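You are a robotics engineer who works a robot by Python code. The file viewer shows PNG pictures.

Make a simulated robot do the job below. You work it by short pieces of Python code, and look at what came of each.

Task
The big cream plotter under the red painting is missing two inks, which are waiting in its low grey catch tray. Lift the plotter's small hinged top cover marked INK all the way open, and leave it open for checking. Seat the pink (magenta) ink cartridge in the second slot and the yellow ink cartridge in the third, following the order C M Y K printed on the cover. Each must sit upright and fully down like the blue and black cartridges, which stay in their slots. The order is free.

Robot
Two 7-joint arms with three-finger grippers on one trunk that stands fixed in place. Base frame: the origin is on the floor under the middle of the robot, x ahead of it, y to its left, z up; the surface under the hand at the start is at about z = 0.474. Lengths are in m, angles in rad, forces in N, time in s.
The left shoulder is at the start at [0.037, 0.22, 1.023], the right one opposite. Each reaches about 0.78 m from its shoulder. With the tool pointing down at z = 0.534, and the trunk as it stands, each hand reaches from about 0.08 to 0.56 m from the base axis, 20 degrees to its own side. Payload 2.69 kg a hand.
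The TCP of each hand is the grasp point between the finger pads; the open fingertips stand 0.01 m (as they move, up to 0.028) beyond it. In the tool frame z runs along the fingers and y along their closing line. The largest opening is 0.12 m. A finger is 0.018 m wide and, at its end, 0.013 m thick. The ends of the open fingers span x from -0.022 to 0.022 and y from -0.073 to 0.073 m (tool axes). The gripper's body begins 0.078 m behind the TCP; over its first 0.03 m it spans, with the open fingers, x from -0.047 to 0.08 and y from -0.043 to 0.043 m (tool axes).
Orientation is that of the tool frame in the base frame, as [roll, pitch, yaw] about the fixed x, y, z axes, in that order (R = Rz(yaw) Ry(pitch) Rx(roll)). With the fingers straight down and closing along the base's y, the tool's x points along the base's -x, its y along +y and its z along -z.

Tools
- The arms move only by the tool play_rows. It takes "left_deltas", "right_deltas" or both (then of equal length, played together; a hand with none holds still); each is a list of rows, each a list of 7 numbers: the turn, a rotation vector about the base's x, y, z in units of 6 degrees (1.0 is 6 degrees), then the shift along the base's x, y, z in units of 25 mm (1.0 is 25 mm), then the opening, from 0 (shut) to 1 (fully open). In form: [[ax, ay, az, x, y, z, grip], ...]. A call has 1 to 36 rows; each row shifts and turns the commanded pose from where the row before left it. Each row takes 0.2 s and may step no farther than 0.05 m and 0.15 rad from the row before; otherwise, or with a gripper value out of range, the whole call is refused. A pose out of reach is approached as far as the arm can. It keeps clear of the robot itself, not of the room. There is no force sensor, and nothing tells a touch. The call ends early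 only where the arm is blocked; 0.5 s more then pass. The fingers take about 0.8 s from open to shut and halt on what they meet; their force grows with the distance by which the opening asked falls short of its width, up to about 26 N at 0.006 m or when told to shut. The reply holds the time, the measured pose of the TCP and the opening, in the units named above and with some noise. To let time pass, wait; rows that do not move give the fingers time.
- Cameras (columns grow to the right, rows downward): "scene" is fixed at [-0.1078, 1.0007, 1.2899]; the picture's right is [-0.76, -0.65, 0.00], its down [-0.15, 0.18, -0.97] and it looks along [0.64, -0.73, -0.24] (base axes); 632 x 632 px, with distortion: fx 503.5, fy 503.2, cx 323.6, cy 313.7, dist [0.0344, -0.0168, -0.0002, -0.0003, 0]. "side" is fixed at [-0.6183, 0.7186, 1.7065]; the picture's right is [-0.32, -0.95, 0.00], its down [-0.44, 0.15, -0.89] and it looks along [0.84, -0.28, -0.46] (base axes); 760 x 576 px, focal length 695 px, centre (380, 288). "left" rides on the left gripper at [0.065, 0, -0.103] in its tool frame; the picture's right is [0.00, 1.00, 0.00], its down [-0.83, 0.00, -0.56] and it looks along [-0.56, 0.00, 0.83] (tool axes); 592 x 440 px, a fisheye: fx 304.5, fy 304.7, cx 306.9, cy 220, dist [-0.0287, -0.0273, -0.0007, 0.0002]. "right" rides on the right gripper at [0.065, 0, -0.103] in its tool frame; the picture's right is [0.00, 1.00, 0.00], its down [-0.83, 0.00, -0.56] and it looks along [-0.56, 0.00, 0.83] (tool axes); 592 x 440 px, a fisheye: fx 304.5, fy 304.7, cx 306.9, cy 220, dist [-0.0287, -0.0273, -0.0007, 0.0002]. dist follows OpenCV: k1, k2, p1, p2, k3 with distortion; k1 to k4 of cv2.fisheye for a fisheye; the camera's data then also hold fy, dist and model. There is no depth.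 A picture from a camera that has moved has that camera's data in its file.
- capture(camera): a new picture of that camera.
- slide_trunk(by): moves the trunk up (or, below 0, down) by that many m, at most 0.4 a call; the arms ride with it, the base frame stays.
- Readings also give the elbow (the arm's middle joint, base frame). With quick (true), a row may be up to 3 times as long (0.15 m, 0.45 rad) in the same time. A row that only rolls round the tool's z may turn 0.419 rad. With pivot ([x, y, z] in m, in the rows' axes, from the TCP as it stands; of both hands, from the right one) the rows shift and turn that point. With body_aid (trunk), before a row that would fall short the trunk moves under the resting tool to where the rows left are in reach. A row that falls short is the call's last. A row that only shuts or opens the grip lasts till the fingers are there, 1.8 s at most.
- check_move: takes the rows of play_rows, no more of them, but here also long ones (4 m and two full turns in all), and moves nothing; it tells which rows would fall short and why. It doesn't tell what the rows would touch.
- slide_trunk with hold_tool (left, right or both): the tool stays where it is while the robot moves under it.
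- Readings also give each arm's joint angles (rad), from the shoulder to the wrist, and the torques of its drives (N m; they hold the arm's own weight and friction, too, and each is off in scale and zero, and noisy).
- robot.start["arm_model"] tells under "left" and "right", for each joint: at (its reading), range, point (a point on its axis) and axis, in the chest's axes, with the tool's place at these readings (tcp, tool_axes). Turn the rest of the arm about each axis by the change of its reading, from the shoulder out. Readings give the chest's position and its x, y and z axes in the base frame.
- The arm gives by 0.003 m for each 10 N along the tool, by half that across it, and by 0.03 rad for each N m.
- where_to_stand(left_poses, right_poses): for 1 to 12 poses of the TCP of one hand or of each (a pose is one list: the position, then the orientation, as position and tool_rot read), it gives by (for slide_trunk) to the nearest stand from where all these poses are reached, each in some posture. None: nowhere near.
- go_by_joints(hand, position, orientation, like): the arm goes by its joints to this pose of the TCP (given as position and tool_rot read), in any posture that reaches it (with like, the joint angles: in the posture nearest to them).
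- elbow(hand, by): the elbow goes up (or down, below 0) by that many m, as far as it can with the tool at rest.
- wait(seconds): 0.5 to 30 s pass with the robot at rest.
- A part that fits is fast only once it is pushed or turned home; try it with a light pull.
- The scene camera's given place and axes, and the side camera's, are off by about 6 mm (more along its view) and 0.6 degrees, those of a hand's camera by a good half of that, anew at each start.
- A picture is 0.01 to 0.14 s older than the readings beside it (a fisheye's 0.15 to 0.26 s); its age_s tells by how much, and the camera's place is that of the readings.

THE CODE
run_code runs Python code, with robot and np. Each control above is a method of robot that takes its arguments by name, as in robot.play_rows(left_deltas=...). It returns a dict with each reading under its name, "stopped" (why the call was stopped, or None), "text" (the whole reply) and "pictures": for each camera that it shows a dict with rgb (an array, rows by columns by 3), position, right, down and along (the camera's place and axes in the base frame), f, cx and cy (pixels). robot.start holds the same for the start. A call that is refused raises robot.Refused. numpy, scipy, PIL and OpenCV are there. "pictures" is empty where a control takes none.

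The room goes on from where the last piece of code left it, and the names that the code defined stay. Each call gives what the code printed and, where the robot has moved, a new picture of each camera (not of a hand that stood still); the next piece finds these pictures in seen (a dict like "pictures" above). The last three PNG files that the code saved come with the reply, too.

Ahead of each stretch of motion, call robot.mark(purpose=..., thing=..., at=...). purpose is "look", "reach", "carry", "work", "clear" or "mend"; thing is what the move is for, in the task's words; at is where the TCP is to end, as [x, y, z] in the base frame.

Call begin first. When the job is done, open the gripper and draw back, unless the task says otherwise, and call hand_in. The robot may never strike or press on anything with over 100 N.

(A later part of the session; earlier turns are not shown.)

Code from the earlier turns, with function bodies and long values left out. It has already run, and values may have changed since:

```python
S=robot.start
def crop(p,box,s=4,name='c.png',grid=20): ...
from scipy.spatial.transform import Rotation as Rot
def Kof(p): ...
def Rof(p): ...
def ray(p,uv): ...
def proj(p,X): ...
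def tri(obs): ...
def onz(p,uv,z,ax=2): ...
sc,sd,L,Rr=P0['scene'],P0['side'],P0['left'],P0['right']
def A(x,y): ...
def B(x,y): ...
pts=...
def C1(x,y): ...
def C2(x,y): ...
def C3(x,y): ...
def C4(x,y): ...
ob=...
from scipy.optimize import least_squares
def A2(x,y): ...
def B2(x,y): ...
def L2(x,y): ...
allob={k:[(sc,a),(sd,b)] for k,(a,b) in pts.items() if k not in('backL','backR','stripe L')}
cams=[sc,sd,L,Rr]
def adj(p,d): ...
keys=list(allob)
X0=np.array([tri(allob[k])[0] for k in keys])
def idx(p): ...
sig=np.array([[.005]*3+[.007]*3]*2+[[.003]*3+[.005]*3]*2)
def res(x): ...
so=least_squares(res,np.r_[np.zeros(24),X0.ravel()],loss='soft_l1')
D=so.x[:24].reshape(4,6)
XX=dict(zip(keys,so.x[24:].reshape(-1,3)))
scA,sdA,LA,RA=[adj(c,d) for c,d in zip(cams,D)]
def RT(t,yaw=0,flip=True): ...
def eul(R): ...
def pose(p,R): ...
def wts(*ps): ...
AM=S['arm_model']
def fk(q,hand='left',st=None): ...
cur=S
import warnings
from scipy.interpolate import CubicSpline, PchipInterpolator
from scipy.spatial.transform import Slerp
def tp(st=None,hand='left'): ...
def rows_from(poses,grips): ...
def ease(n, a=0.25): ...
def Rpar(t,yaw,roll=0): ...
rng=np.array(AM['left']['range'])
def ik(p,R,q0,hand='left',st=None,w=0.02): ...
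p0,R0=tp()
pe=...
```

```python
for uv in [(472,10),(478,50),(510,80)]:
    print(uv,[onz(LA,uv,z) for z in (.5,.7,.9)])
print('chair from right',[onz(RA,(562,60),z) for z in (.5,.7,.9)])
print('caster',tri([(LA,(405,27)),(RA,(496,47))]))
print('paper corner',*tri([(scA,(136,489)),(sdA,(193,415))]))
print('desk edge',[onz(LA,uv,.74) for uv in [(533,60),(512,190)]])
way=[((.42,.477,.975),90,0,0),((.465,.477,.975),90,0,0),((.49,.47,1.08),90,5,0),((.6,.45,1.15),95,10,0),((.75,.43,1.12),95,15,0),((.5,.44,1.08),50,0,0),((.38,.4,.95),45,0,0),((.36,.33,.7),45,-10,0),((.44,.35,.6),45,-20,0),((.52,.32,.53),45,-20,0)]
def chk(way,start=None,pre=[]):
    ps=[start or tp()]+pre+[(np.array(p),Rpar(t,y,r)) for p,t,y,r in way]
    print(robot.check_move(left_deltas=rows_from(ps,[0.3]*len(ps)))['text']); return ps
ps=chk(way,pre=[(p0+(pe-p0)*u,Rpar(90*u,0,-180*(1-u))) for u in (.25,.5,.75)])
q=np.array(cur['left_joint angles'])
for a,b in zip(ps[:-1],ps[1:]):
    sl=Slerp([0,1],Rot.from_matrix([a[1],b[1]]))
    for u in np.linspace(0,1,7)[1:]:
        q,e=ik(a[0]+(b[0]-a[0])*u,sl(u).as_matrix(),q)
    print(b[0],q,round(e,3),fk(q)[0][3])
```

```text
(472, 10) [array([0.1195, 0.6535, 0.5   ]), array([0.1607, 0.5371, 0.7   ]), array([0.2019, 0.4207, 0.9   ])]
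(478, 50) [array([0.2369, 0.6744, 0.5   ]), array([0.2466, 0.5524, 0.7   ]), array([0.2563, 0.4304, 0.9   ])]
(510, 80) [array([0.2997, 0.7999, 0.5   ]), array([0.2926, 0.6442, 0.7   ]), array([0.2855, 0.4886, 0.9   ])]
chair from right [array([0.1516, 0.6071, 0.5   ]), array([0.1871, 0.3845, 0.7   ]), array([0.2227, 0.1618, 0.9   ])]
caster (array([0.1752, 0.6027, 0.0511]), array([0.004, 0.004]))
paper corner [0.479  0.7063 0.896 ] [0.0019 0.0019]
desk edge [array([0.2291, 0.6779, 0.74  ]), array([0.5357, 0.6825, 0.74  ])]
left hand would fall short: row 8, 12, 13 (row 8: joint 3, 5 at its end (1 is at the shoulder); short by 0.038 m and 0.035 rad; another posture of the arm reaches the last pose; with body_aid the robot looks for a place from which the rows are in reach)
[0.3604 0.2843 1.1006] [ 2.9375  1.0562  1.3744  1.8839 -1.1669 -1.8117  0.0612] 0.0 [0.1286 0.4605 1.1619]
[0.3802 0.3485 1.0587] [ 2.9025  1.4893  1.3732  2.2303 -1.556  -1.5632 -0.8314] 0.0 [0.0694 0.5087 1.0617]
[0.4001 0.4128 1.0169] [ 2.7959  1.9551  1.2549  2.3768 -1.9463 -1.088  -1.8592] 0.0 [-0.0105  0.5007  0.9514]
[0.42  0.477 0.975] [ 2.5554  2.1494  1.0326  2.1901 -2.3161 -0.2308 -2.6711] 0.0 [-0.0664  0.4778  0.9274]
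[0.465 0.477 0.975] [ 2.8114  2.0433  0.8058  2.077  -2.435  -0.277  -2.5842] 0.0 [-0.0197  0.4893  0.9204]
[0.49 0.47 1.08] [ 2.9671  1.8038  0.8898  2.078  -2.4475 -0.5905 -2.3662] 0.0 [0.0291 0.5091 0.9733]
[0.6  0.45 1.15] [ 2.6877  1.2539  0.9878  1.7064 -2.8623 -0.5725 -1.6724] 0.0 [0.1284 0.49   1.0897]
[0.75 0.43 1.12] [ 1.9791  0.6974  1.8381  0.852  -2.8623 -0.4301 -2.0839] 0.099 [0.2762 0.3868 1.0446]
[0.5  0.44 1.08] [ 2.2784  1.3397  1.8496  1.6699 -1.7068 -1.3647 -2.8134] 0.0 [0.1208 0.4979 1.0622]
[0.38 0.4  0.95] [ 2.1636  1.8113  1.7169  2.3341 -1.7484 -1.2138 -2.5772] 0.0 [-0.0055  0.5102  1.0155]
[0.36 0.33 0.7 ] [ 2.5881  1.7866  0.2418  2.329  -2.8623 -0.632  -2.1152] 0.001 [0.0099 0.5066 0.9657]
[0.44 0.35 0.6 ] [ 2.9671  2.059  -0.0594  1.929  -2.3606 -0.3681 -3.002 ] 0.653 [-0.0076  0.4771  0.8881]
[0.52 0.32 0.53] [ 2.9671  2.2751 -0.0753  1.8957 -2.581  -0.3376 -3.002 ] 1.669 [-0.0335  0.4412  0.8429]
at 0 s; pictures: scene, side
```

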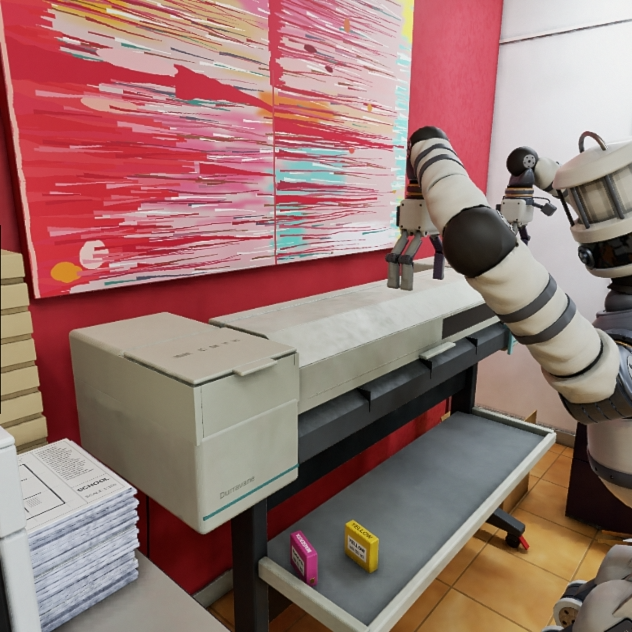

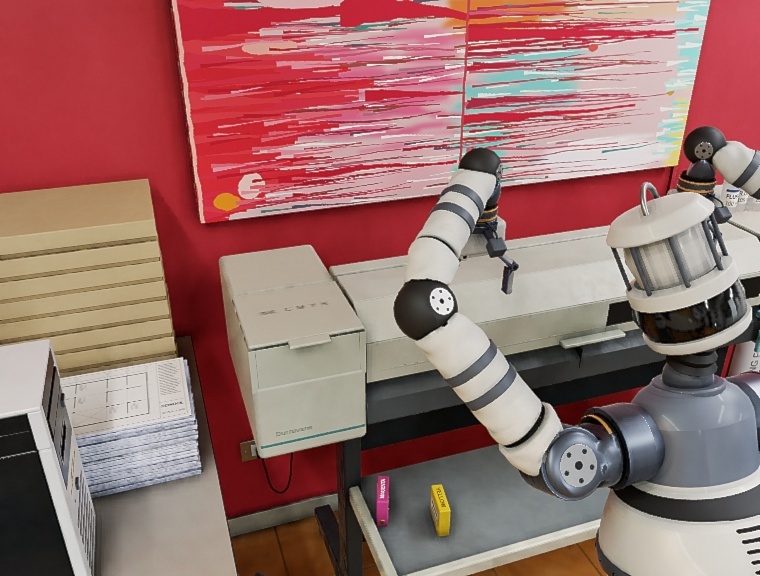

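```python
def rotm(a,th):
    K=np.array([[0,-a[2],a[1]],[a[2],0,-a[0]],[-a[1],a[0],0]]);return np.eye(3)+np.sin(th)*K+(1-np.cos(th))*K@K
_M={h:(np.array(AM[h]['point']),np.array(AM[h]['axis'])/np.linalg.norm(AM[h]['axis'],axis=1)[:,None],np.array(AM[h]['at']),np.array(AM[h]['tcp']),np.array(AM[h]['tool_axes']).T) for h in AM}
def fkJ(q,hand='left',st=None):
    st=st or cur
    Pm,Am,at,tc,ta=_M[hand];R=np.array(st['chest axes']).T;t=np.array(st['chest position']);P=[];Ax=[]
    for i in range(7):
        P.append(R@Pm[i]+t);Ax.append(R@Am[i]);Ri=rotm(Am[i],q[i]-at[i]);t=R@(Pm[i]-Ri@Pm[i])+t;R=R@Ri
    P.append(R@tc+t);P=np.array(P);Ax=np.array(Ax)
    J=np.r_[np.cross(Ax,P[7]-P[:7]).T,Ax.T]
    return P,R@ta,J
def ik2(p,R,q,hand='left',st=None,n=60,k=0.):
    q=np.array(q,float);mid=rng.mean(1);half=(rng[:,1]-rng[:,0])/2
    for i in range(n):
        P,Rq,J=fkJ(q,hand,st);e=np.r_[p-P[7],Rot.from_matrix(R@Rq.T).as_rotvec()]
        Wt=np.diag([1,1,1,.3,.3,.3]);J=Wt@J;e=Wt@e
        Ji=J.T@np.linalg.inv(J@J.T+1e-4*np.eye(6));dq=Ji@e
        if k and i<n-8: dq+=(np.eye(7)-np.linalg.pinv(J)@J)@(-k*((q-mid)/half)**5)
        dq*=min(1,.4/np.abs(dq).max());q=np.clip(q+dq,rng[:,0],rng[:,1])
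        if not k and np.linalg.norm(e)<1e-4:break
    return q,np.linalg.norm(e)
rs=np.random.default_rng(0)
keyp={'hook':((.465,.477,.975),90,0),'push':((.745,.43,1.11),95,15),'bay':((.58,.49,.98),40,0),'mag':((.52,.32,.53),45,-20),'yel':((.45,.2,.53),40,-10)}
for k,(p,t,y) in keyp.items():
    out=[]
    for _ in range(70):
        q,e=ik2(np.array(p),RT(t,y),rs.uniform(rng[:,0],rng[:,1]),k=.5)
        if e<2e-3 and all(np.abs(q-o).max()>.5 for o in out): out.append(q)
    print(k)
    for q in sorted(out,key=lambda q:q[0]): print('  ',q.round(2),fkJ(q)[0][3].round(2))
```

```text
hook
   [-1.07  1.27 -1.86  2.08  2.61 -0.24 -1.14] [-0.02  0.51  1.  ]
   [-0.55  1.18 -2.22  2.08  0.32  0.21  1.02] [-0.02  0.5   0.95]
   [-0.4   1.13 -2.3   2.08 -2.55 -0.25 -2.45] [-0.02  0.49  0.93]
   [-0.08  2.51  2.43  2.08 -0.96  1.27 -2.95] [0.15 0.41 1.22]
   [ 0.9   0.15 -2.15  2.08  0.86  1.48 -0.72] [0.2  0.29 0.79]
   [ 0.96  0.11 -2.11  2.08 -2.32 -1.53  2.38] [0.21 0.28 0.8 ]
   [ 1.46  1.86  1.75  2.08  2.24 -0.36 -0.65] [-0.01  0.51  1.05]
   [ 2.22  1.89  1.18  2.08 -0.36  0.22  1.8 ] [-0.02  0.51  0.99]
   [ 2.37  0.08 -1.07  2.08 -0.46  1.88 -2.28] [0.3  0.27 1.14]
   [ 2.7   2.    0.86  2.08 -2.62 -0.24 -2.35] [-0.02  0.49  0.94]
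   [ 2.76  0.35 -0.83  2.08  2.36 -1.58  0.45] [0.23 0.34 1.21]
push
   [-0.97  2.4  -1.83  0.95  0.09  0.45  1.66] [0.26 0.4  1.07]
   [2.1  0.75 1.47 0.95 0.1  0.46 1.53] [0.27 0.4  1.06]
   [ 2.11 -0.16 -1.45  0.95 -0.1   0.52 -1.64] [0.32 0.2  1.07]
bay
   [-0.76  2.03 -1.83  1.15  1.67  1.1   0.03] [0.18 0.47 1.08]
   [2.25 1.12 1.53 1.16 1.58 1.17 0.04] [0.18 0.47 1.07]
   [ 2.35  0.03 -1.36  1.16 -1.4   1.28 -1.24] [0.3  0.26 1.14]
   [ 2.46  0.06 -1.17  1.16  1.56 -1.16  1.9 ] [0.29 0.27 1.16]
mag
   [ 0.76 -0.1  -2.3   1.16 -2.74 -1.08  1.81] [0.17 0.21 0.76]
   [ 0.79  0.79  2.21  1.16 -1.95 -0.29  2.89] [0.15 0.41 0.83]
   [1.07 0.86 1.69 1.16 0.96 0.09 0.3 ] [0.18 0.42 0.87]
   [ 1.12  0.86  1.59  1.16 -2.47 -0.06 -2.5 ] [0.18 0.42 0.87]
   [1.14 0.86 1.55 1.16 0.47 0.05 0.87] [0.19 0.42 0.87]
   [ 1.2   0.86  1.45  1.16 -0.23  0.05  1.63] [0.19 0.42 0.88]
   [ 1.48  0.78  0.91  1.16  1.95 -0.23 -0.22] [0.23 0.41 0.91]
   [ 1.49 -0.12 -0.88  1.16 -0.44  1.06 -2.24] [0.29 0.21 0.89]
yel
   [ 1.19  0.78  1.37  1.64 -0.01  0.74  1.58] [0.2  0.41 0.87]
   [ 1.76 -0.34 -0.38  1.64 -0.14  0.91 -2.68] [0.31 0.13 0.95]
at 0 s; pictures: none, as the robot has not moved
```

```python
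q0=np.array(cur['left_joint angles'])
for pp,t,y,seed in [((.39,.45,1.02),80,0,[2.0,1.8,1.4,2.2,.5,.4,.9]),((.40,.46,1.0),85,5,[2.0,1.8,1.4,2.2,.5,.4,.9]),((.40,.45,1.03),70,0,[2.0,1.7,1.4,2.2,1.2,.6,.4])]:
    q1,e=ik2(np.array(pp),RT(t,y),seed);print(q1.round(2),e)
    for u in np.linspace(0,1,9):
        P,R,_=fkJ(q0+(q1-q0)*u);print('  ',P[7].round(3),R[:,2].round(2),P[3].round(2))
```

```text
[1.91 2.13 1.73 2.35 1.   0.36 0.69] 2.3966203118567305e-05
   [0.34  0.221 1.141] [ 0. -0. -1.] [0.17 0.38 1.23]
   [0.34  0.175 1.117] [-0.08 -0.45 -0.89] [0.17 0.42 1.19]
   [0.337 0.145 1.131] [-0.11 -0.8  -0.59] [0.16 0.46 1.14]
   [0.347 0.147 1.167] [-0.02 -0.98 -0.2 ] [0.14 0.48 1.1 ]
   [0.373 0.184 1.198] [ 0.19 -0.97  0.16] [0.1  0.5  1.06]
   [0.406 0.249 1.202] [ 0.49 -0.8   0.36] [0.06 0.51 1.03]
   [0.429 0.326 1.169] [ 0.77 -0.53  0.35] [0.01 0.51 1.02]
   [0.427 0.398 1.104] [ 0.96 -0.24  0.16] [-0.04  0.5   1.01]
   [0.39 0.45 1.02] [ 0.98  0.   -0.17] [-0.09  0.48  1.03]
[2.09 2.1  1.45 2.37 0.41 0.4  1.13] 8.583608494731582e-06
   [0.34  0.221 1.141] [ 0. -0. -1.] [0.17 0.38 1.23]
   [0.353 0.186 1.11 ] [-0.02 -0.39 -0.92] [0.17 0.42 1.19]
   [0.362 0.16  1.107] [-0.   -0.72 -0.69] [0.16 0.46 1.14]
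   [0.377 0.157 1.122] [ 0.1  -0.92 -0.38] [0.14 0.48 1.1 ]
   [0.4   0.182 1.139] [ 0.3  -0.95 -0.07] [0.11 0.5  1.06]
   [0.427 0.235 1.141] [ 0.55 -0.82  0.15] [0.06 0.51 1.03]
   [0.444 0.309 1.118] [ 0.79 -0.57  0.22] [0.02 0.51 1.01]
   [0.438 0.388 1.068] [ 0.96 -0.24  0.13] [-0.03  0.5   1.  ]
   [0.4  0.46 1.  ] [ 0.99  0.09 -0.09] [-0.08  0.49  1.  ]
[2.21 1.98 1.71 2.26 1.33 0.79 0.41] 5.877944293302916e-05
   [0.34  0.221 1.141] [ 0. -0. -1.] [0.17 0.38 1.23]
   [0.338 0.158 1.136] [-0.05 -0.5  -0.87] [0.17 0.42 1.19]
   [0.335 0.12  1.179] [-0.06 -0.87 -0.5 ] [0.16 0.45 1.15]
   [0.349 0.13  1.243] [ 0.05 -1.   -0.04] [0.14 0.48 1.12]
   [0.384 0.187 1.289] [ 0.28 -0.9   0.34] [0.11 0.5  1.08]
   [0.426 0.271 1.29 ] [ 0.59 -0.64  0.5 ] [0.08 0.51 1.05]
   [0.454 0.358 1.236] [ 0.85 -0.34  0.39] [0.04 0.51 1.02]
   [0.449 0.422 1.14 ] [ 0.99 -0.11  0.07] [-0.    0.51  1.01]
   [0.4  0.45 1.03] [ 0.94  0.   -0.34] [-0.05  0.5   1.  ]
at 0 s; pictures: none, as the robot has not moved
```

```python
def show(r):
    global cur
    cur=r
    p,R=tp(r); z=R[:,2]
    print('stopped',r['stopped'],'t',r['t'],'p',p,'tilt',np.degrees(np.arccos(-z[2])).round(1),'yaw',np.degrees(np.arctan2(-R[0,1]*-1,-R[1,1])).round(1),'w',r['left_width'])
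    print(' q',r['left_joint angles'],'tau',r['left_joint torques'],'elbow',r['left_elbow'],'chest',r['chest position'])
    if r['stopped']: print(r['text'])
robot.mark(purpose='reach',thing='tab of the INK cover',at=[.465,.477,.975])
r=robot.go_by_joints(hand='left',position=[.40,.46,1.0],orientation=[float(v) for v in eul(RT(85,5))],like=[2.15,2.1,1.38,2.37,0.35,0.4,1.15])
show(r)
```

```text
stopped None t 3.1 p [0.4    0.4597 1.0006] tilt 85.0 yaw 4.7 w 0.12
 q [2.11, 2.103, 1.429, 2.367, 0.417, 0.393, 1.1] tau [1.99, -2.49, 7.01, -0.1, -0.53, -0.59, 0.04] elbow [-0.0865, 0.4833, 0.9974] chest [0.0162, -0.0006, 1.0307]
at 3 s; pictures: scene, left, side
```

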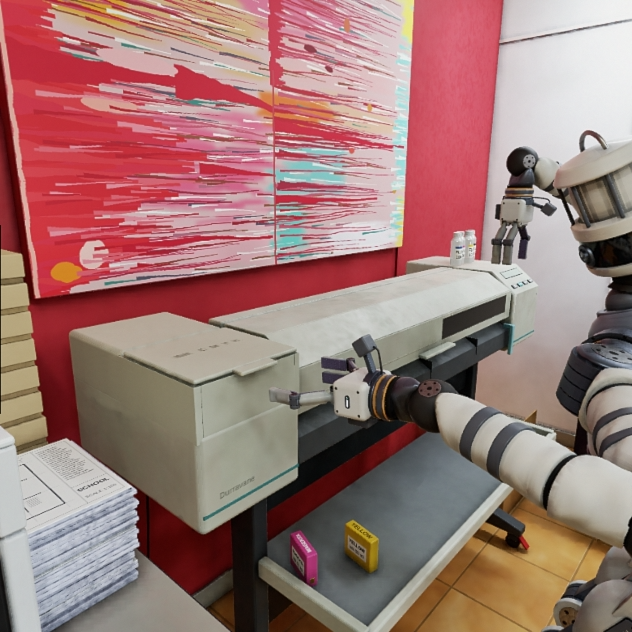

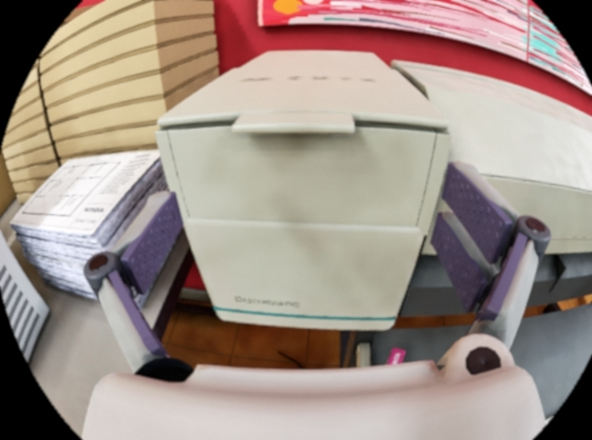

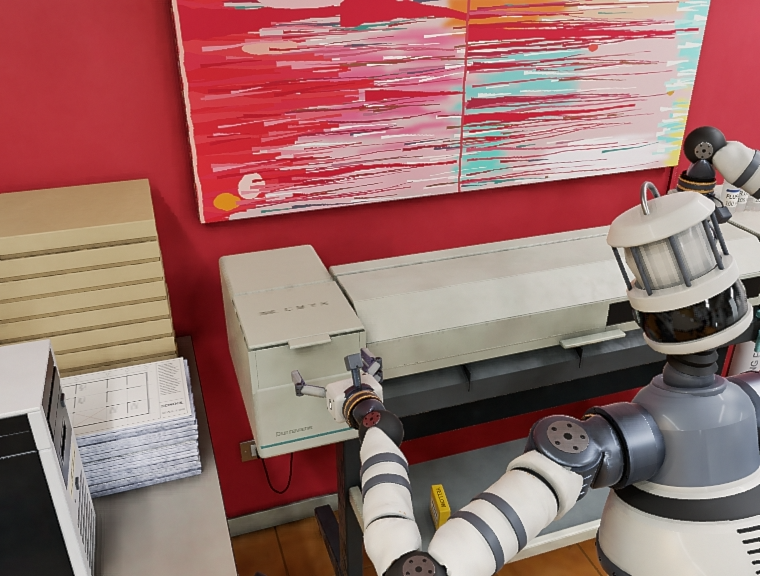

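```python
P1=dict(seen); st1=cur
crop(P1['left'],(140,40,470,345),3,'a.png')
crop(P1['scene'],(220,320,400,430),6,'b.png',10)
crop(P1['side'],(275,320,405,430),7,'c.png',10)
```

```text
at 3 s; pictures: a.png, b.png, c.png
```

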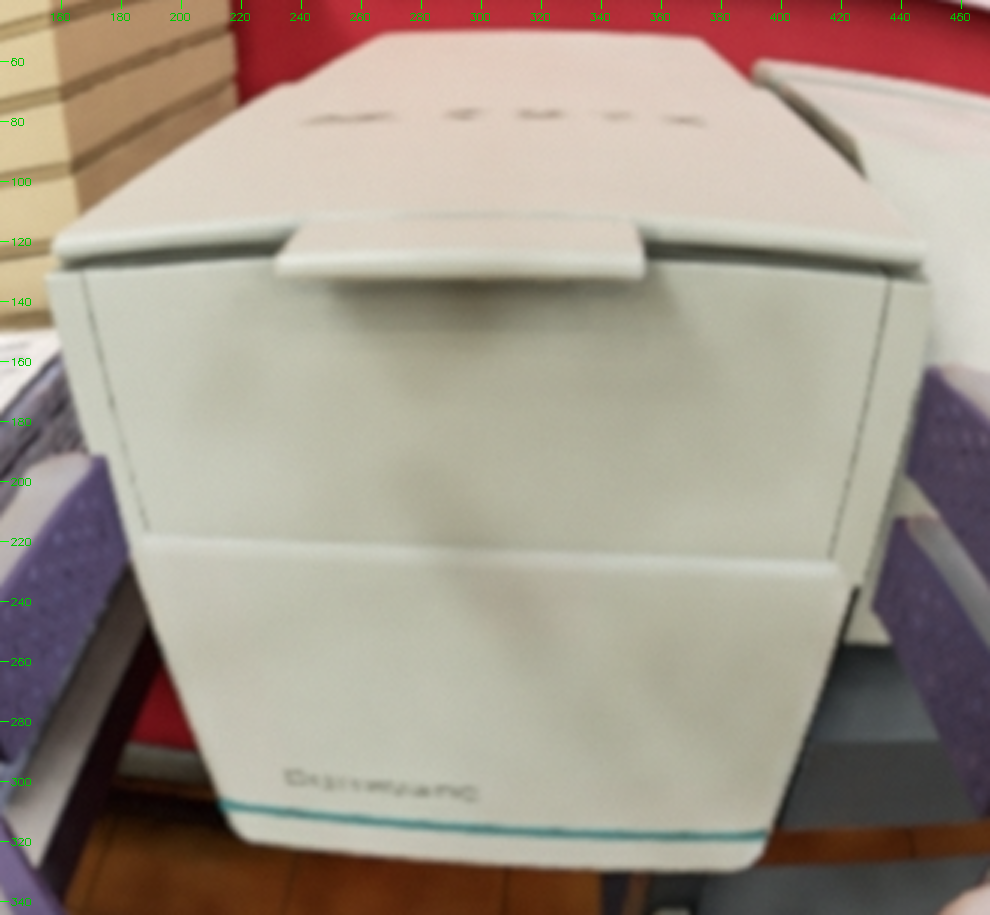

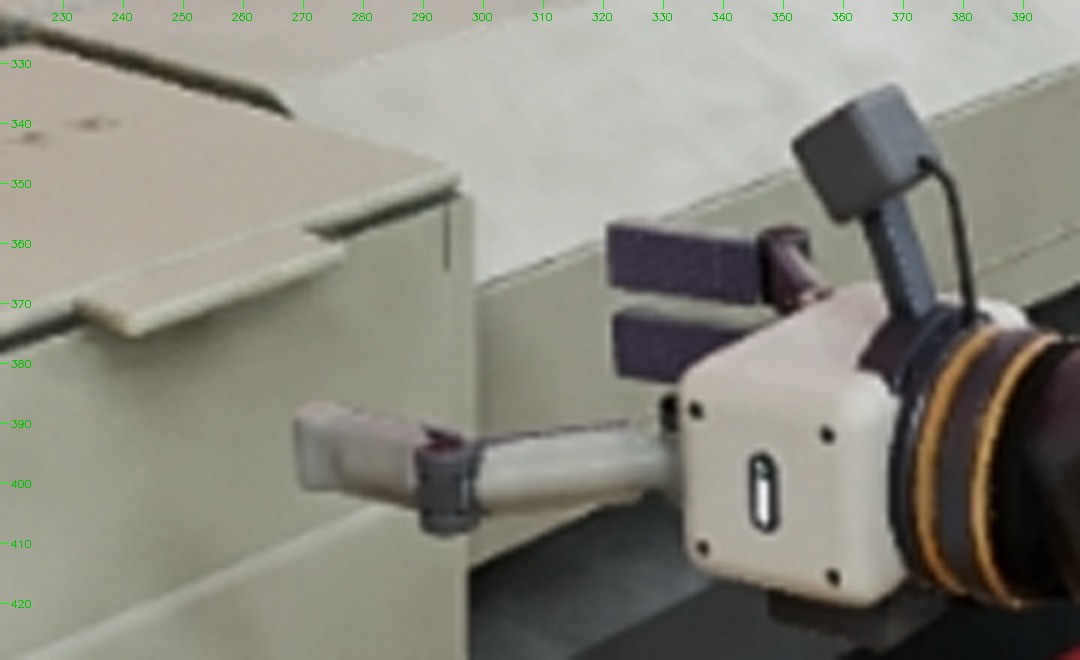

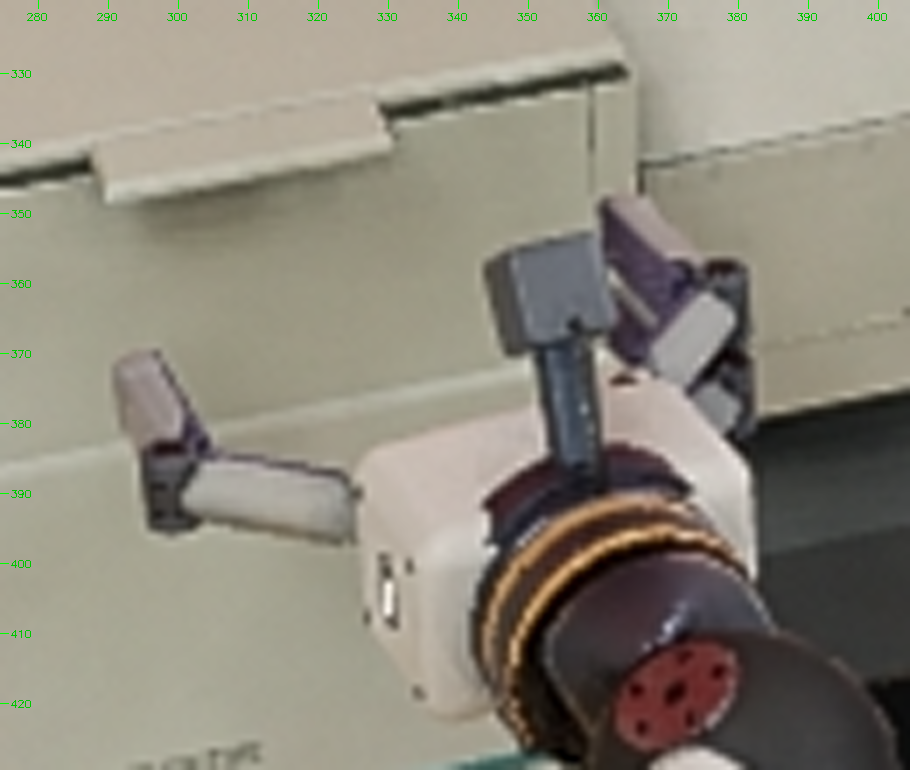

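```python
def adjc(p,d):   # offset in the camera's own axes
    q=dict(p);R0=Rof(p);R=R0@Rot.from_rotvec(d[3:]).as_matrix()
    q['position']=np.array(p['position'])+R0@d[:3];q['right'],q['down'],q['along']=R.T;return q
OBS={k:[(['scene','side','left','right'][idx(p)],p,uv) for p,uv in o] for k,o in allob.items()}
KN=[]
def cv(box,s): return lambda x,y:(box[0]+x/s-.5,box[1]+y/s-.5)
l=cv((140,40),3);a=cv((220,320),6);b=cv((275,320),7);L1=P1['left']
for k,uv in {'cover FL':l(56,238),'cover FR':l(922,242),'tab FL':l(277,262),'tab FR':l(644,262),'tab BL':l(302,220),'tab BR':l(634,219),'C':l(463,114),'M':l(541,114),'K':l(684,121),'stripe R':l(770,835),'cover BL':l(280,85)}.items(): OBS[k].append(('left',L1,uv))
OBS['seam R top']=[('scene',sc,a(447,203)),('side',sd,b(591,82)),('left',L1,l(890,277))]
OBS['seam L top']=[('scene',sc,A(565,366)),('side',sd,B(222,485)),('left',L1,l(82,272))]
OBS['seam L bot']=[('scene',sc,A(575,572)),('side',sd,B(234,635)),('left',L1,l(148,532))]
OBS['stripe L']=[('scene',sc,pts['stripe L'][0]),('side',sd,pts['stripe L'][1]),('left',L1,l(220,803))]
p,R=tp(st1)
for t,o in [((.022,.06,.01),[('left',L1,l(927,366)),('scene',sc,a(608,222)),('side',sd,b(601,199))]),((-.022,.06,.01),[('left',L1,l(873,606)),('scene',sc,a(615,374))]),((.009,-.06,.01),[('left',L1,l(106,457)),('side',sd,b(158,351))])]:
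    KN.append((p+R@np.array(t),o))
CN=['scene','side','left','right']
PRI=[('Y bot near R',2,.475,.002),('M bot near R',2,.475,.002)]
def bundle(verbose=True):
    global DD,XX
    keys=list(OBS);X0=np.array([tri([(p,uv) for _,p,uv in OBS[k]])[0] for k in keys])
    def res(x):
        D=x[:24].reshape(4,6);X=x[24:].reshape(-1,3);cache={}
        def cam(n,p):
            if id(p) not in cache: cache[id(p)]=adjc(p,D[CN.index(n)])
            return cache[id(p)]
        r=[(D/sig).ravel()]
        for k,Xi in zip(keys,X):
            for n,p,uv in OBS[k]: r.append((proj(cam(n,p),Xi)[0]-uv)/0.7)
        for Xi,o in KN:
            for n,p,uv in o: r.append((proj(cam(n,p),Xi)[0]-uv)/(2. if n=='left' else .8))
        r.append([(X[keys.index(k),i]-v)/s for k,i,v,s in PRI])
        return np.concatenate(r)
    so=least_squares(res,np.r_[np.zeros(24),X0.ravel()],loss='soft_l1',max_nfev=30)
    DD=dict(zip(CN,so.x[:24].reshape(4,6)));XX=dict(zip(keys,so.x[24:].reshape(-1,3)))
    print(so.cost,DD)
    if verbose:
        for k in keys: print(k,XX[k])
    for Xi,o in KN: print([(n,(proj(adjc(p,DD[n]),Xi)[0]-uv).round(1)) for n,p,uv in o])
bundle()
```

```text
39.53974392089323 {'scene': array([-0.0017, -0.0049, -0.0044, -0.0057,  0.002 , -0.0081]), 'side': array([0.0048, 0.0017, 0.0081, 0.0008, 0.0033, 0.0075]), 'left': array([-0.001 , -0.0009, -0.0008,  0.0031,  0.0009,  0.0113]), 'right': array([ 0.002 ,  0.0055, -0.0006, -0.0024,  0.0015,  0.0004])}
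cover FL [0.5089 0.5886 1.0098]
cover FR [0.508  0.3661 1.0082]
cover BL [0.7181 0.5881 1.0105]
cover BR [0.722  0.3644 1.0091]
tab FL [0.4838 0.5163 1.008 ]
tab FR [0.4854 0.4374 1.0073]
tab BL [0.5054 0.5164 1.01  ]
tab BR [0.4994 0.4389 1.0121]
stripe R [0.5019 0.3671 0.7736]
C [0.6233 0.4914 1.011 ]
M [0.6247 0.4643 1.0105]
K [0.6235 0.4143 1.0107]
Y top near L [0.4263 0.2231 0.5527]
Y top near R [0.4221 0.197  0.5501]
Y top far L [0.5098 0.2081 0.5514]
Y top far R [0.5058 0.1825 0.5503]
Y bot near R [0.4218 0.1985 0.4745]
M top near L [0.5014 0.3441 0.5515]
M top near R [0.4935 0.3194 0.5492]
M top far L [0.5802 0.3146 0.5501]
M top far R [0.5718 0.2902 0.5497]
M bot near R [0.4922 0.3224 0.475 ]
rim end [0.6214 0.352  0.4935]
tray corner [0.3231 0.3671 0.5076]
handle FL [ 0.4922 -0.0906  0.8765]
handle FR [ 0.4894 -0.2498  0.8793]
win top [ 0.5129 -0.2115  0.9535]
win bot [ 0.5109 -0.2119  0.8981]
tray far corner [ 0.3229 -0.7093  0.4923]
seam R top [0.5045 0.3751 1.0011]
seam L top [0.5043 0.5794 1.0008]
seam L bot [0.5044 0.5802 0.9144]
stripe L [0.5013 0.589  0.7753]
[('left', array([-0.8, -1.8])), ('scene', array([-0. ,  0.4])), ('side', array([-0.4, -0.1]))]
[('left', array([-1. , -0.2])), ('scene', array([0.4, 0.2]))]
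[('left', array([ 0.4, -1.6])), ('side', array([ 0.4, -0.6]))]
at 3 s; pictures: none, as the robot has not moved
```

```python
def plan(way,vmax=.03,wmax=.11,a=.2,start=None,nmin=2,g0=None):
    # way: list of (p,tilt,yaw,grip); smooth path through them, timed by length
    p0,R0=start or tp()
    Ps=[p0]+[np.array(w[0],float) for w in way]; Rs=[R0]+[w[1] if isinstance(w[1],np.ndarray) else RT(w[1],w[2]) for w in way]
    G=[way[0][-1] if g0 is None else g0]+[w[-1] for w in way]
    d=[max(np.linalg.norm(Ps[i+1]-Ps[i])/vmax,Rot.from_matrix(Rs[i+1]@Rs[i].T).magnitude()/wmax,1e-3) for i in range(len(way))]
    T=np.r_[0,np.cumsum(d)]
    n=max(nmin,int(np.ceil(T[-1]/(1-.56*a))))
    s=ease(n,a)*T[-1]
    rv=np.array([Rot.from_matrix(R@R0.T).as_rotvec() for R in Rs])
    f=PchipInterpolator(T,np.c_[np.array(Ps),rv])
    V=f(s)
    poses=[(v[:3],Rot.from_rotvec(v[3:]).as_matrix()@R0) for v in V]
    return rows_from(poses,[float(np.clip(g,0,1)) for g in np.interp(s,T,G)[1:]]),poses
def go(rows,check=True,**kw):
    if check:
        t=robot.check_move(left_deltas=rows)['text']
        if 'every row is in reach' not in t: print('NOT PLAYED:',t); return None
    r=robot.play_rows(left_deltas=rows,**kw); show(r); return r
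rows,_=plan([((.43,.473,.974),89,1,0),((.467,.477,.971),90,0,0)],vmax=.014)
print(len(rows))
robot.mark(purpose='reach',thing='tab of the INK cover',at=[.467,.477,.971])
r=go(rows)
```

```text
7
stopped None t 5.1 p [0.4672 0.4771 0.9719] tilt 90.0 yaw 0.5 w 0.0001
 q [2.566, 1.95, 0.913, 2.072, 0.14, 0.215, 1.206] tau [3.99, -7.81, 8.09, 1.54, -0.26, -0.49, -0.04] elbow [-0.0229, 0.499, 0.9598] chest [0.0163, -0.0005, 1.0307]
at 5 s; pictures: scene, left, side
```

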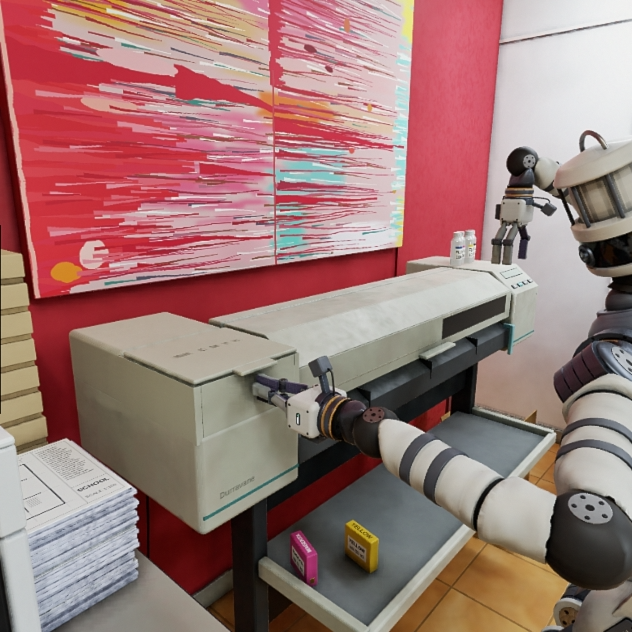

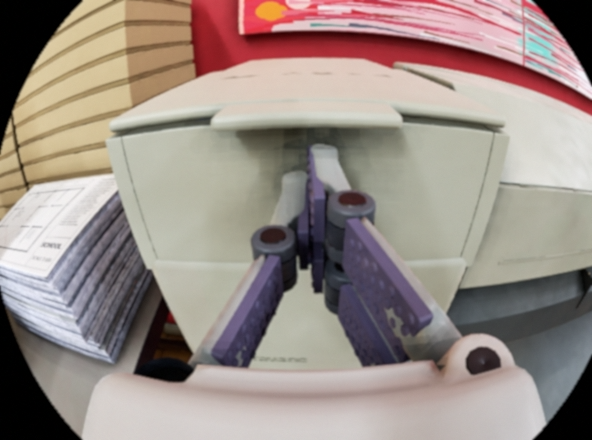

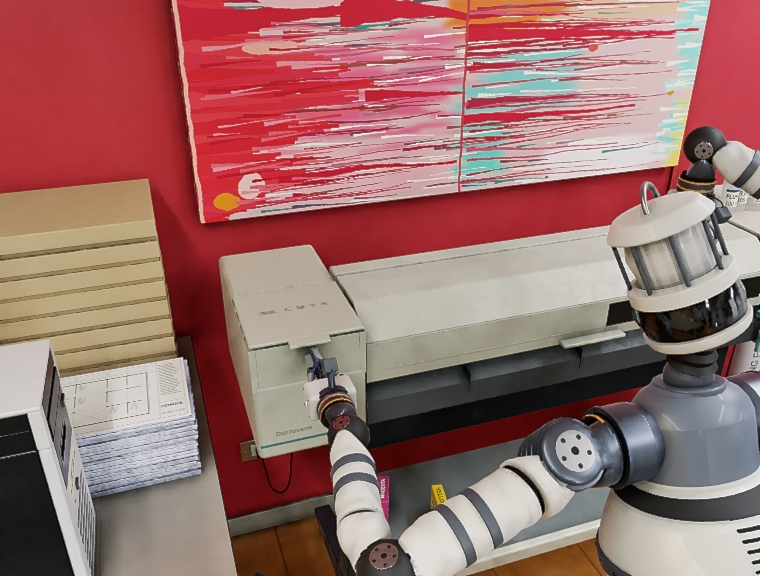

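```python
P2=dict(seen); st2=cur
crop(P2['left'],(140,40,470,345),3,'a.png')
crop(P2['scene'],(220,340,340,430),8,'b.png',10)
p,R=tp()
for t in [(.022,0,.028),(-.022,0,.028),(.009,-.013,.028),(.022,.013,.028)]:
    print(t,proj(adjc(P2['scene'],DD['scene']),p+R@np.array(t)),proj(adjc(P2['left'],DD['left']),p+R@np.array(t)))
```

```text
(0.022, 0, 0.028) [[255.2354 373.3795]] [[308.0613 141.2423]]
(-0.022, 0, 0.028) [[255.8516 397.8767]] [[309.1006 222.3739]]
(0.009, -0.013, 0.028) [[249.5511 382.8629]] [[280.6789 167.9783]]
(0.022, 0.013, 0.028) [[260.9923 371.3213]] [[336.8405 141.0635]]
at 5 s; pictures: a.png, b.png
```

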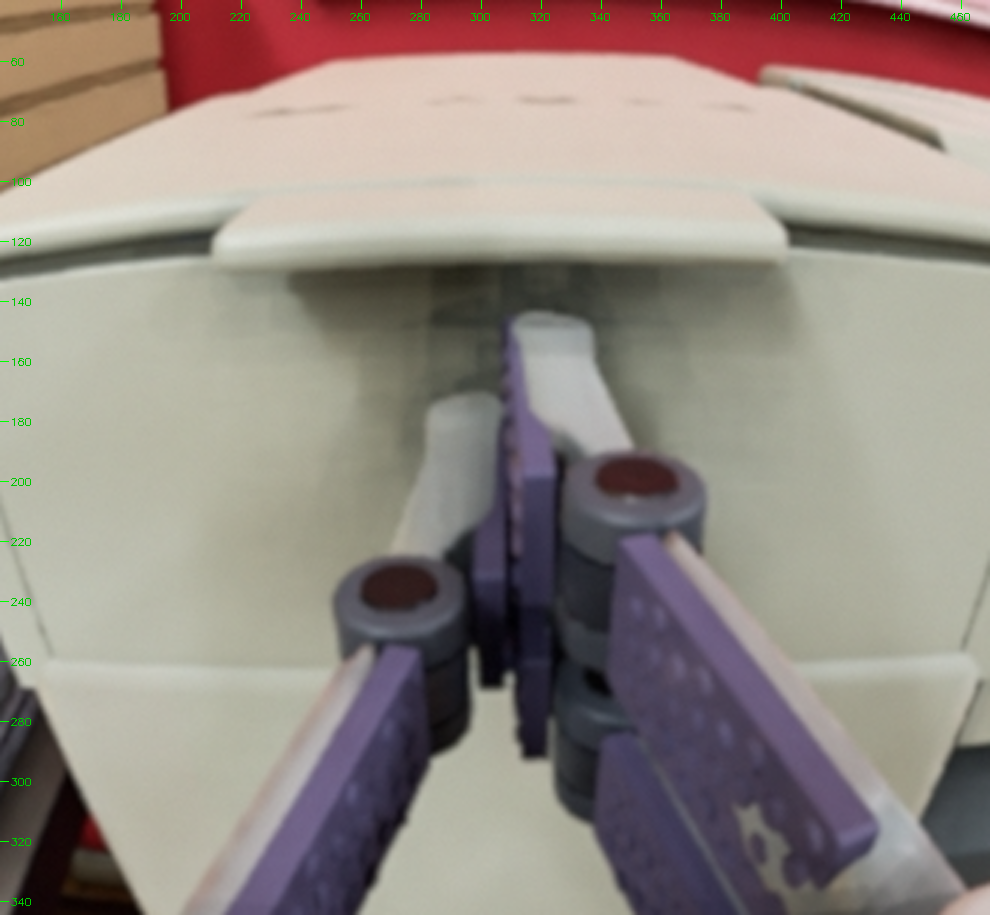

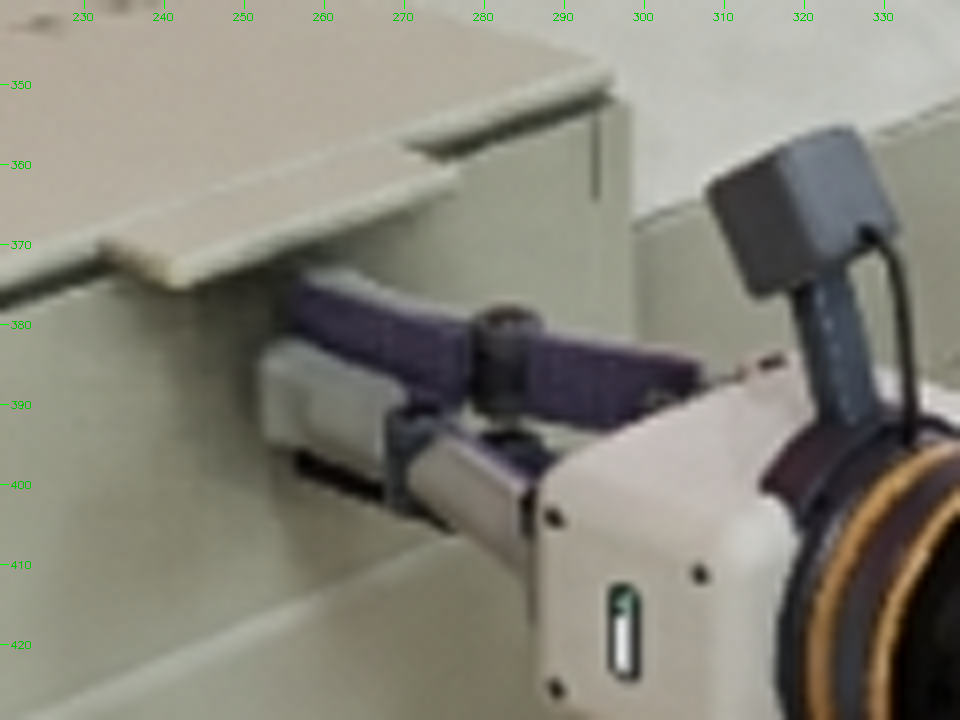

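```python
l=cv((140,40),3);Lx=P2['left']
for k,uv in {'tab FL':l(213,244),'tab FR':l(788,240),'M':l(547,100),'K':l(730,107),'seam L bot':l(48,655)}.items(): OBS[k].append(('left',Lx,uv))
bundle(False)
for k in ['tab FL','tab FR','seam L bot','seam L top','cover BL','cover BR']: print(k,XX[k])
H=np.array([.72,1.005])
def cover_pose(th,r,y,yaw,t=90,g=0):
    c=np.array([H[0]-r*np.cos(np.radians(th)),y,H[1]+r*np.sin(np.radians(th))]);R=RT(t,yaw)
    return (c-R@np.array([.022,0,.027]),t,yaw,g)
way=[((.470,.477,.985),90,0,0),((.471,.477,1.008),90,0,0),((.472,.477,1.03),90,0,0),cover_pose(20,.215,.474,1),cover_pose(35,.198,.467,4),cover_pose(52,.180,.458,7),cover_pose(70,.163,.449,10),cover_pose(87,.150,.44,13)]
rowsC,ps=plan(way,vmax=.018,a=.2)
print(len(rowsC));print(np.array([p for p,R in ps]))
print(robot.check_move(left_deltas=rowsC)['text'])
```

```text
47.03602145161778 {'scene': array([-0.0019, -0.0046, -0.0044, -0.0053,  0.0026, -0.0085]), 'side': array([0.0038, 0.0019, 0.0074, 0.0011, 0.0041, 0.0068]), 'left': array([-0.0004, -0.0003, -0.0008,  0.0042, -0.0008,  0.0108]), 'right': array([ 0.0016,  0.0058, -0.0009, -0.0018,  0.0011,  0.0003])}
[('left', array([-1.6, -2.8])), ('scene', array([-0.2,  0.5])), ('side', array([-0.5, -0.1]))]
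[('left', array([-1.7, -0.9])), ('scene', array([0.2, 0.3]))]
[('left', array([-0.2, -2.5])), ('side', array([ 0.4, -0.6]))]
tab FL [0.4826 0.5167 1.0086]
tab FR [0.4856 0.4372 1.0073]
seam L bot [0.5035 0.5805 0.9155]
seam L top [0.5041 0.5793 1.0007]
cover BL [0.7174 0.5881 1.0107]
cover BR [0.7217 0.3642 1.0093]
20
[[0.4672 0.4771 0.9719]
 [0.4689 0.477  0.9784]
 [0.4703 0.477  0.9893]
 [0.4709 0.477  1.0048]
 [0.4715 0.477  1.0229]
 [0.4754 0.4765 1.0389]
 [0.4877 0.4742 1.0529]
 [0.4993 0.4718 1.0664]
 [0.5114 0.4693 1.0794]
 [0.5243 0.4665 1.0914]
 [0.538  0.4636 1.1017]
 [0.5529 0.4606 1.1113]
 [0.5686 0.4574 1.1196]
 [0.5847 0.4543 1.1256]
 [0.6015 0.4511 1.1305]
 [0.6188 0.4479 1.1344]
 [0.6361 0.4446 1.1362]
 [0.6533 0.4411 1.136 ]
 [0.6685 0.4378 1.1352]
 [0.6793 0.4354 1.1339]
 [0.6858 0.4339 1.1328]]
every row is in reach
at 5 s; pictures: scene, side
```

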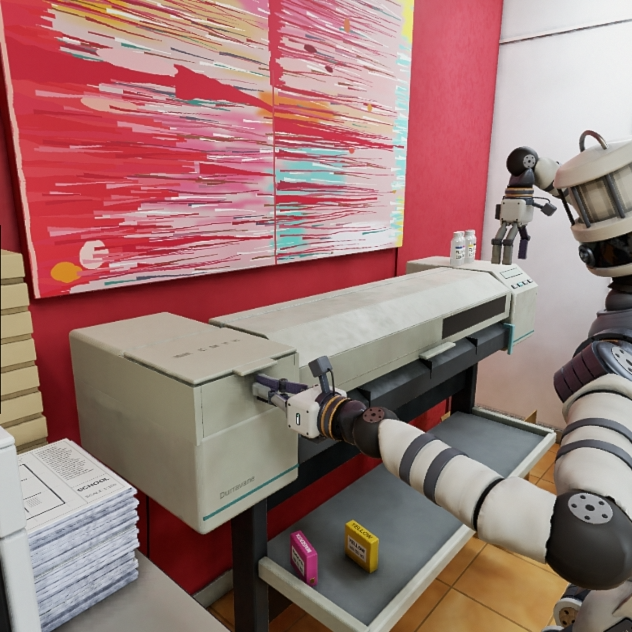

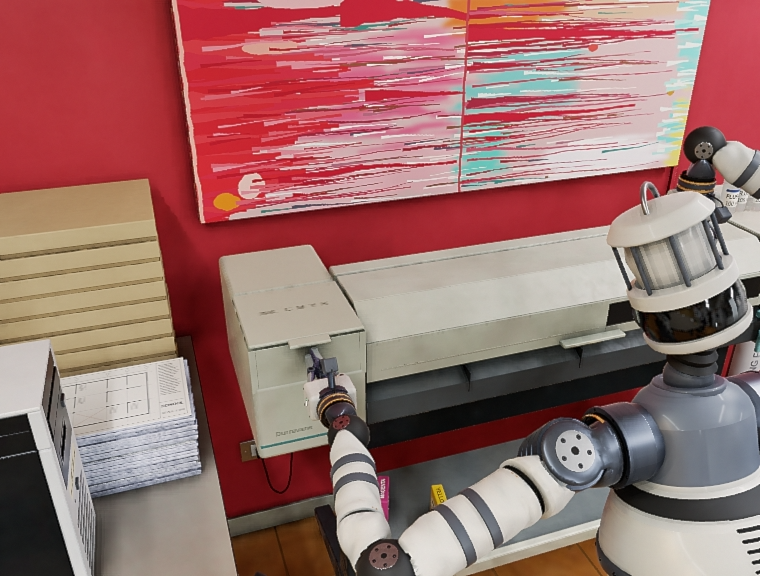

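```python
robot.mark(purpose='work',thing='INK cover: lift it open',at=[float(v) for v in ps[-1][0]])
r=go(rowsC,check=False)
```

```text
stopped None t 9.5 p [0.6831 0.4357 1.1318] tilt 90.0 yaw 12.5 w 0.0001
 q [2.185, 0.993, 1.55, 1.332, 0.436, 0.607, 1.166] tau [12.78, -3.4, 7.06, -0.38, -0.64, -0.82, 0.02] elbow [0.216, 0.4478, 1.0681] chest [0.0186, -0.0003, 1.0282]
at 9 s; pictures: scene, left, side
```

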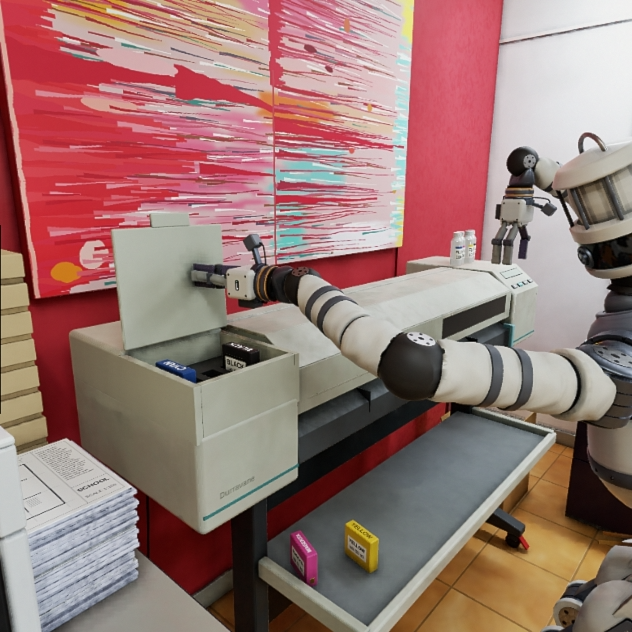

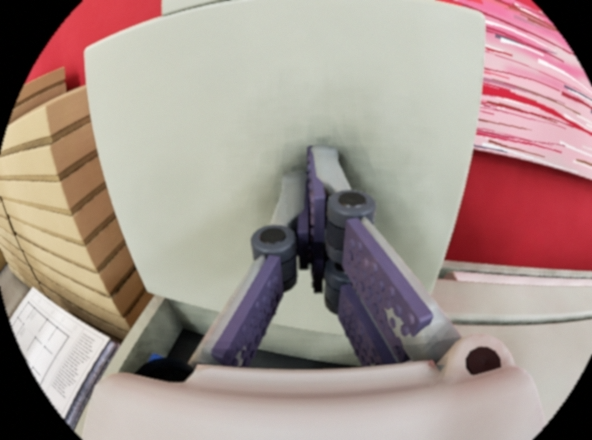

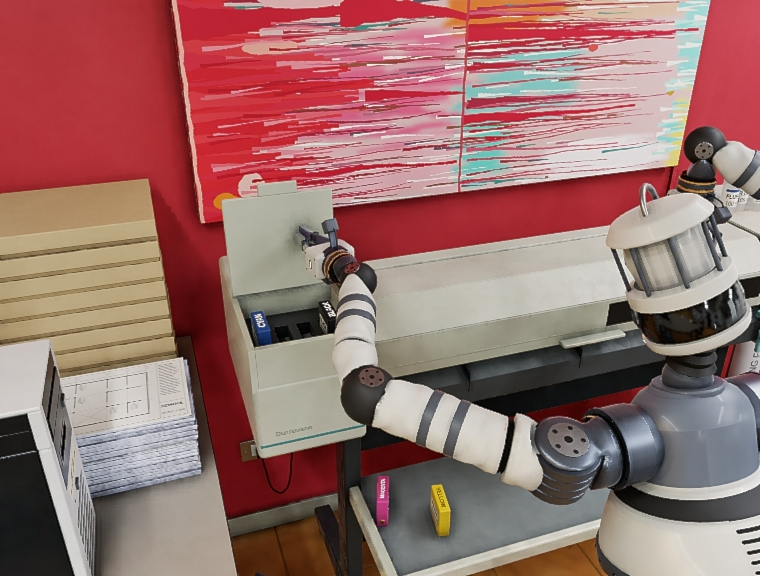

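```python
P3=dict(seen); st3=cur
crop(P3['scene'],(100,200,310,410),5,'a.png',10)
crop(P3['side'],(210,170,370,370),5,'b.png',10)
crop(P3['scene'],(145,325,285,395),8,'c.png',10)
def cam(n,p): return adjc(p,DD[n])
scA,sdA=cam('scene',sc),cam('side',sd)
for uvs in [((112,229),(223,200)),((221,224.5),(331,190))]:
    X,e=tri([(scA,uvs[0]),(sdA,uvs[1])]);print(X,e,np.degrees(np.arctan2(X[2]-H[1],H[0]-X[0])))
```

```text
[0.7215 0.5858 1.2244] [0.0005 0.0005] 90.39803167253208
[0.7116 0.367  1.2227] [0.0006 0.0006] 87.78770776531238
at 9 s; pictures: a.png, b.png, c.png
```

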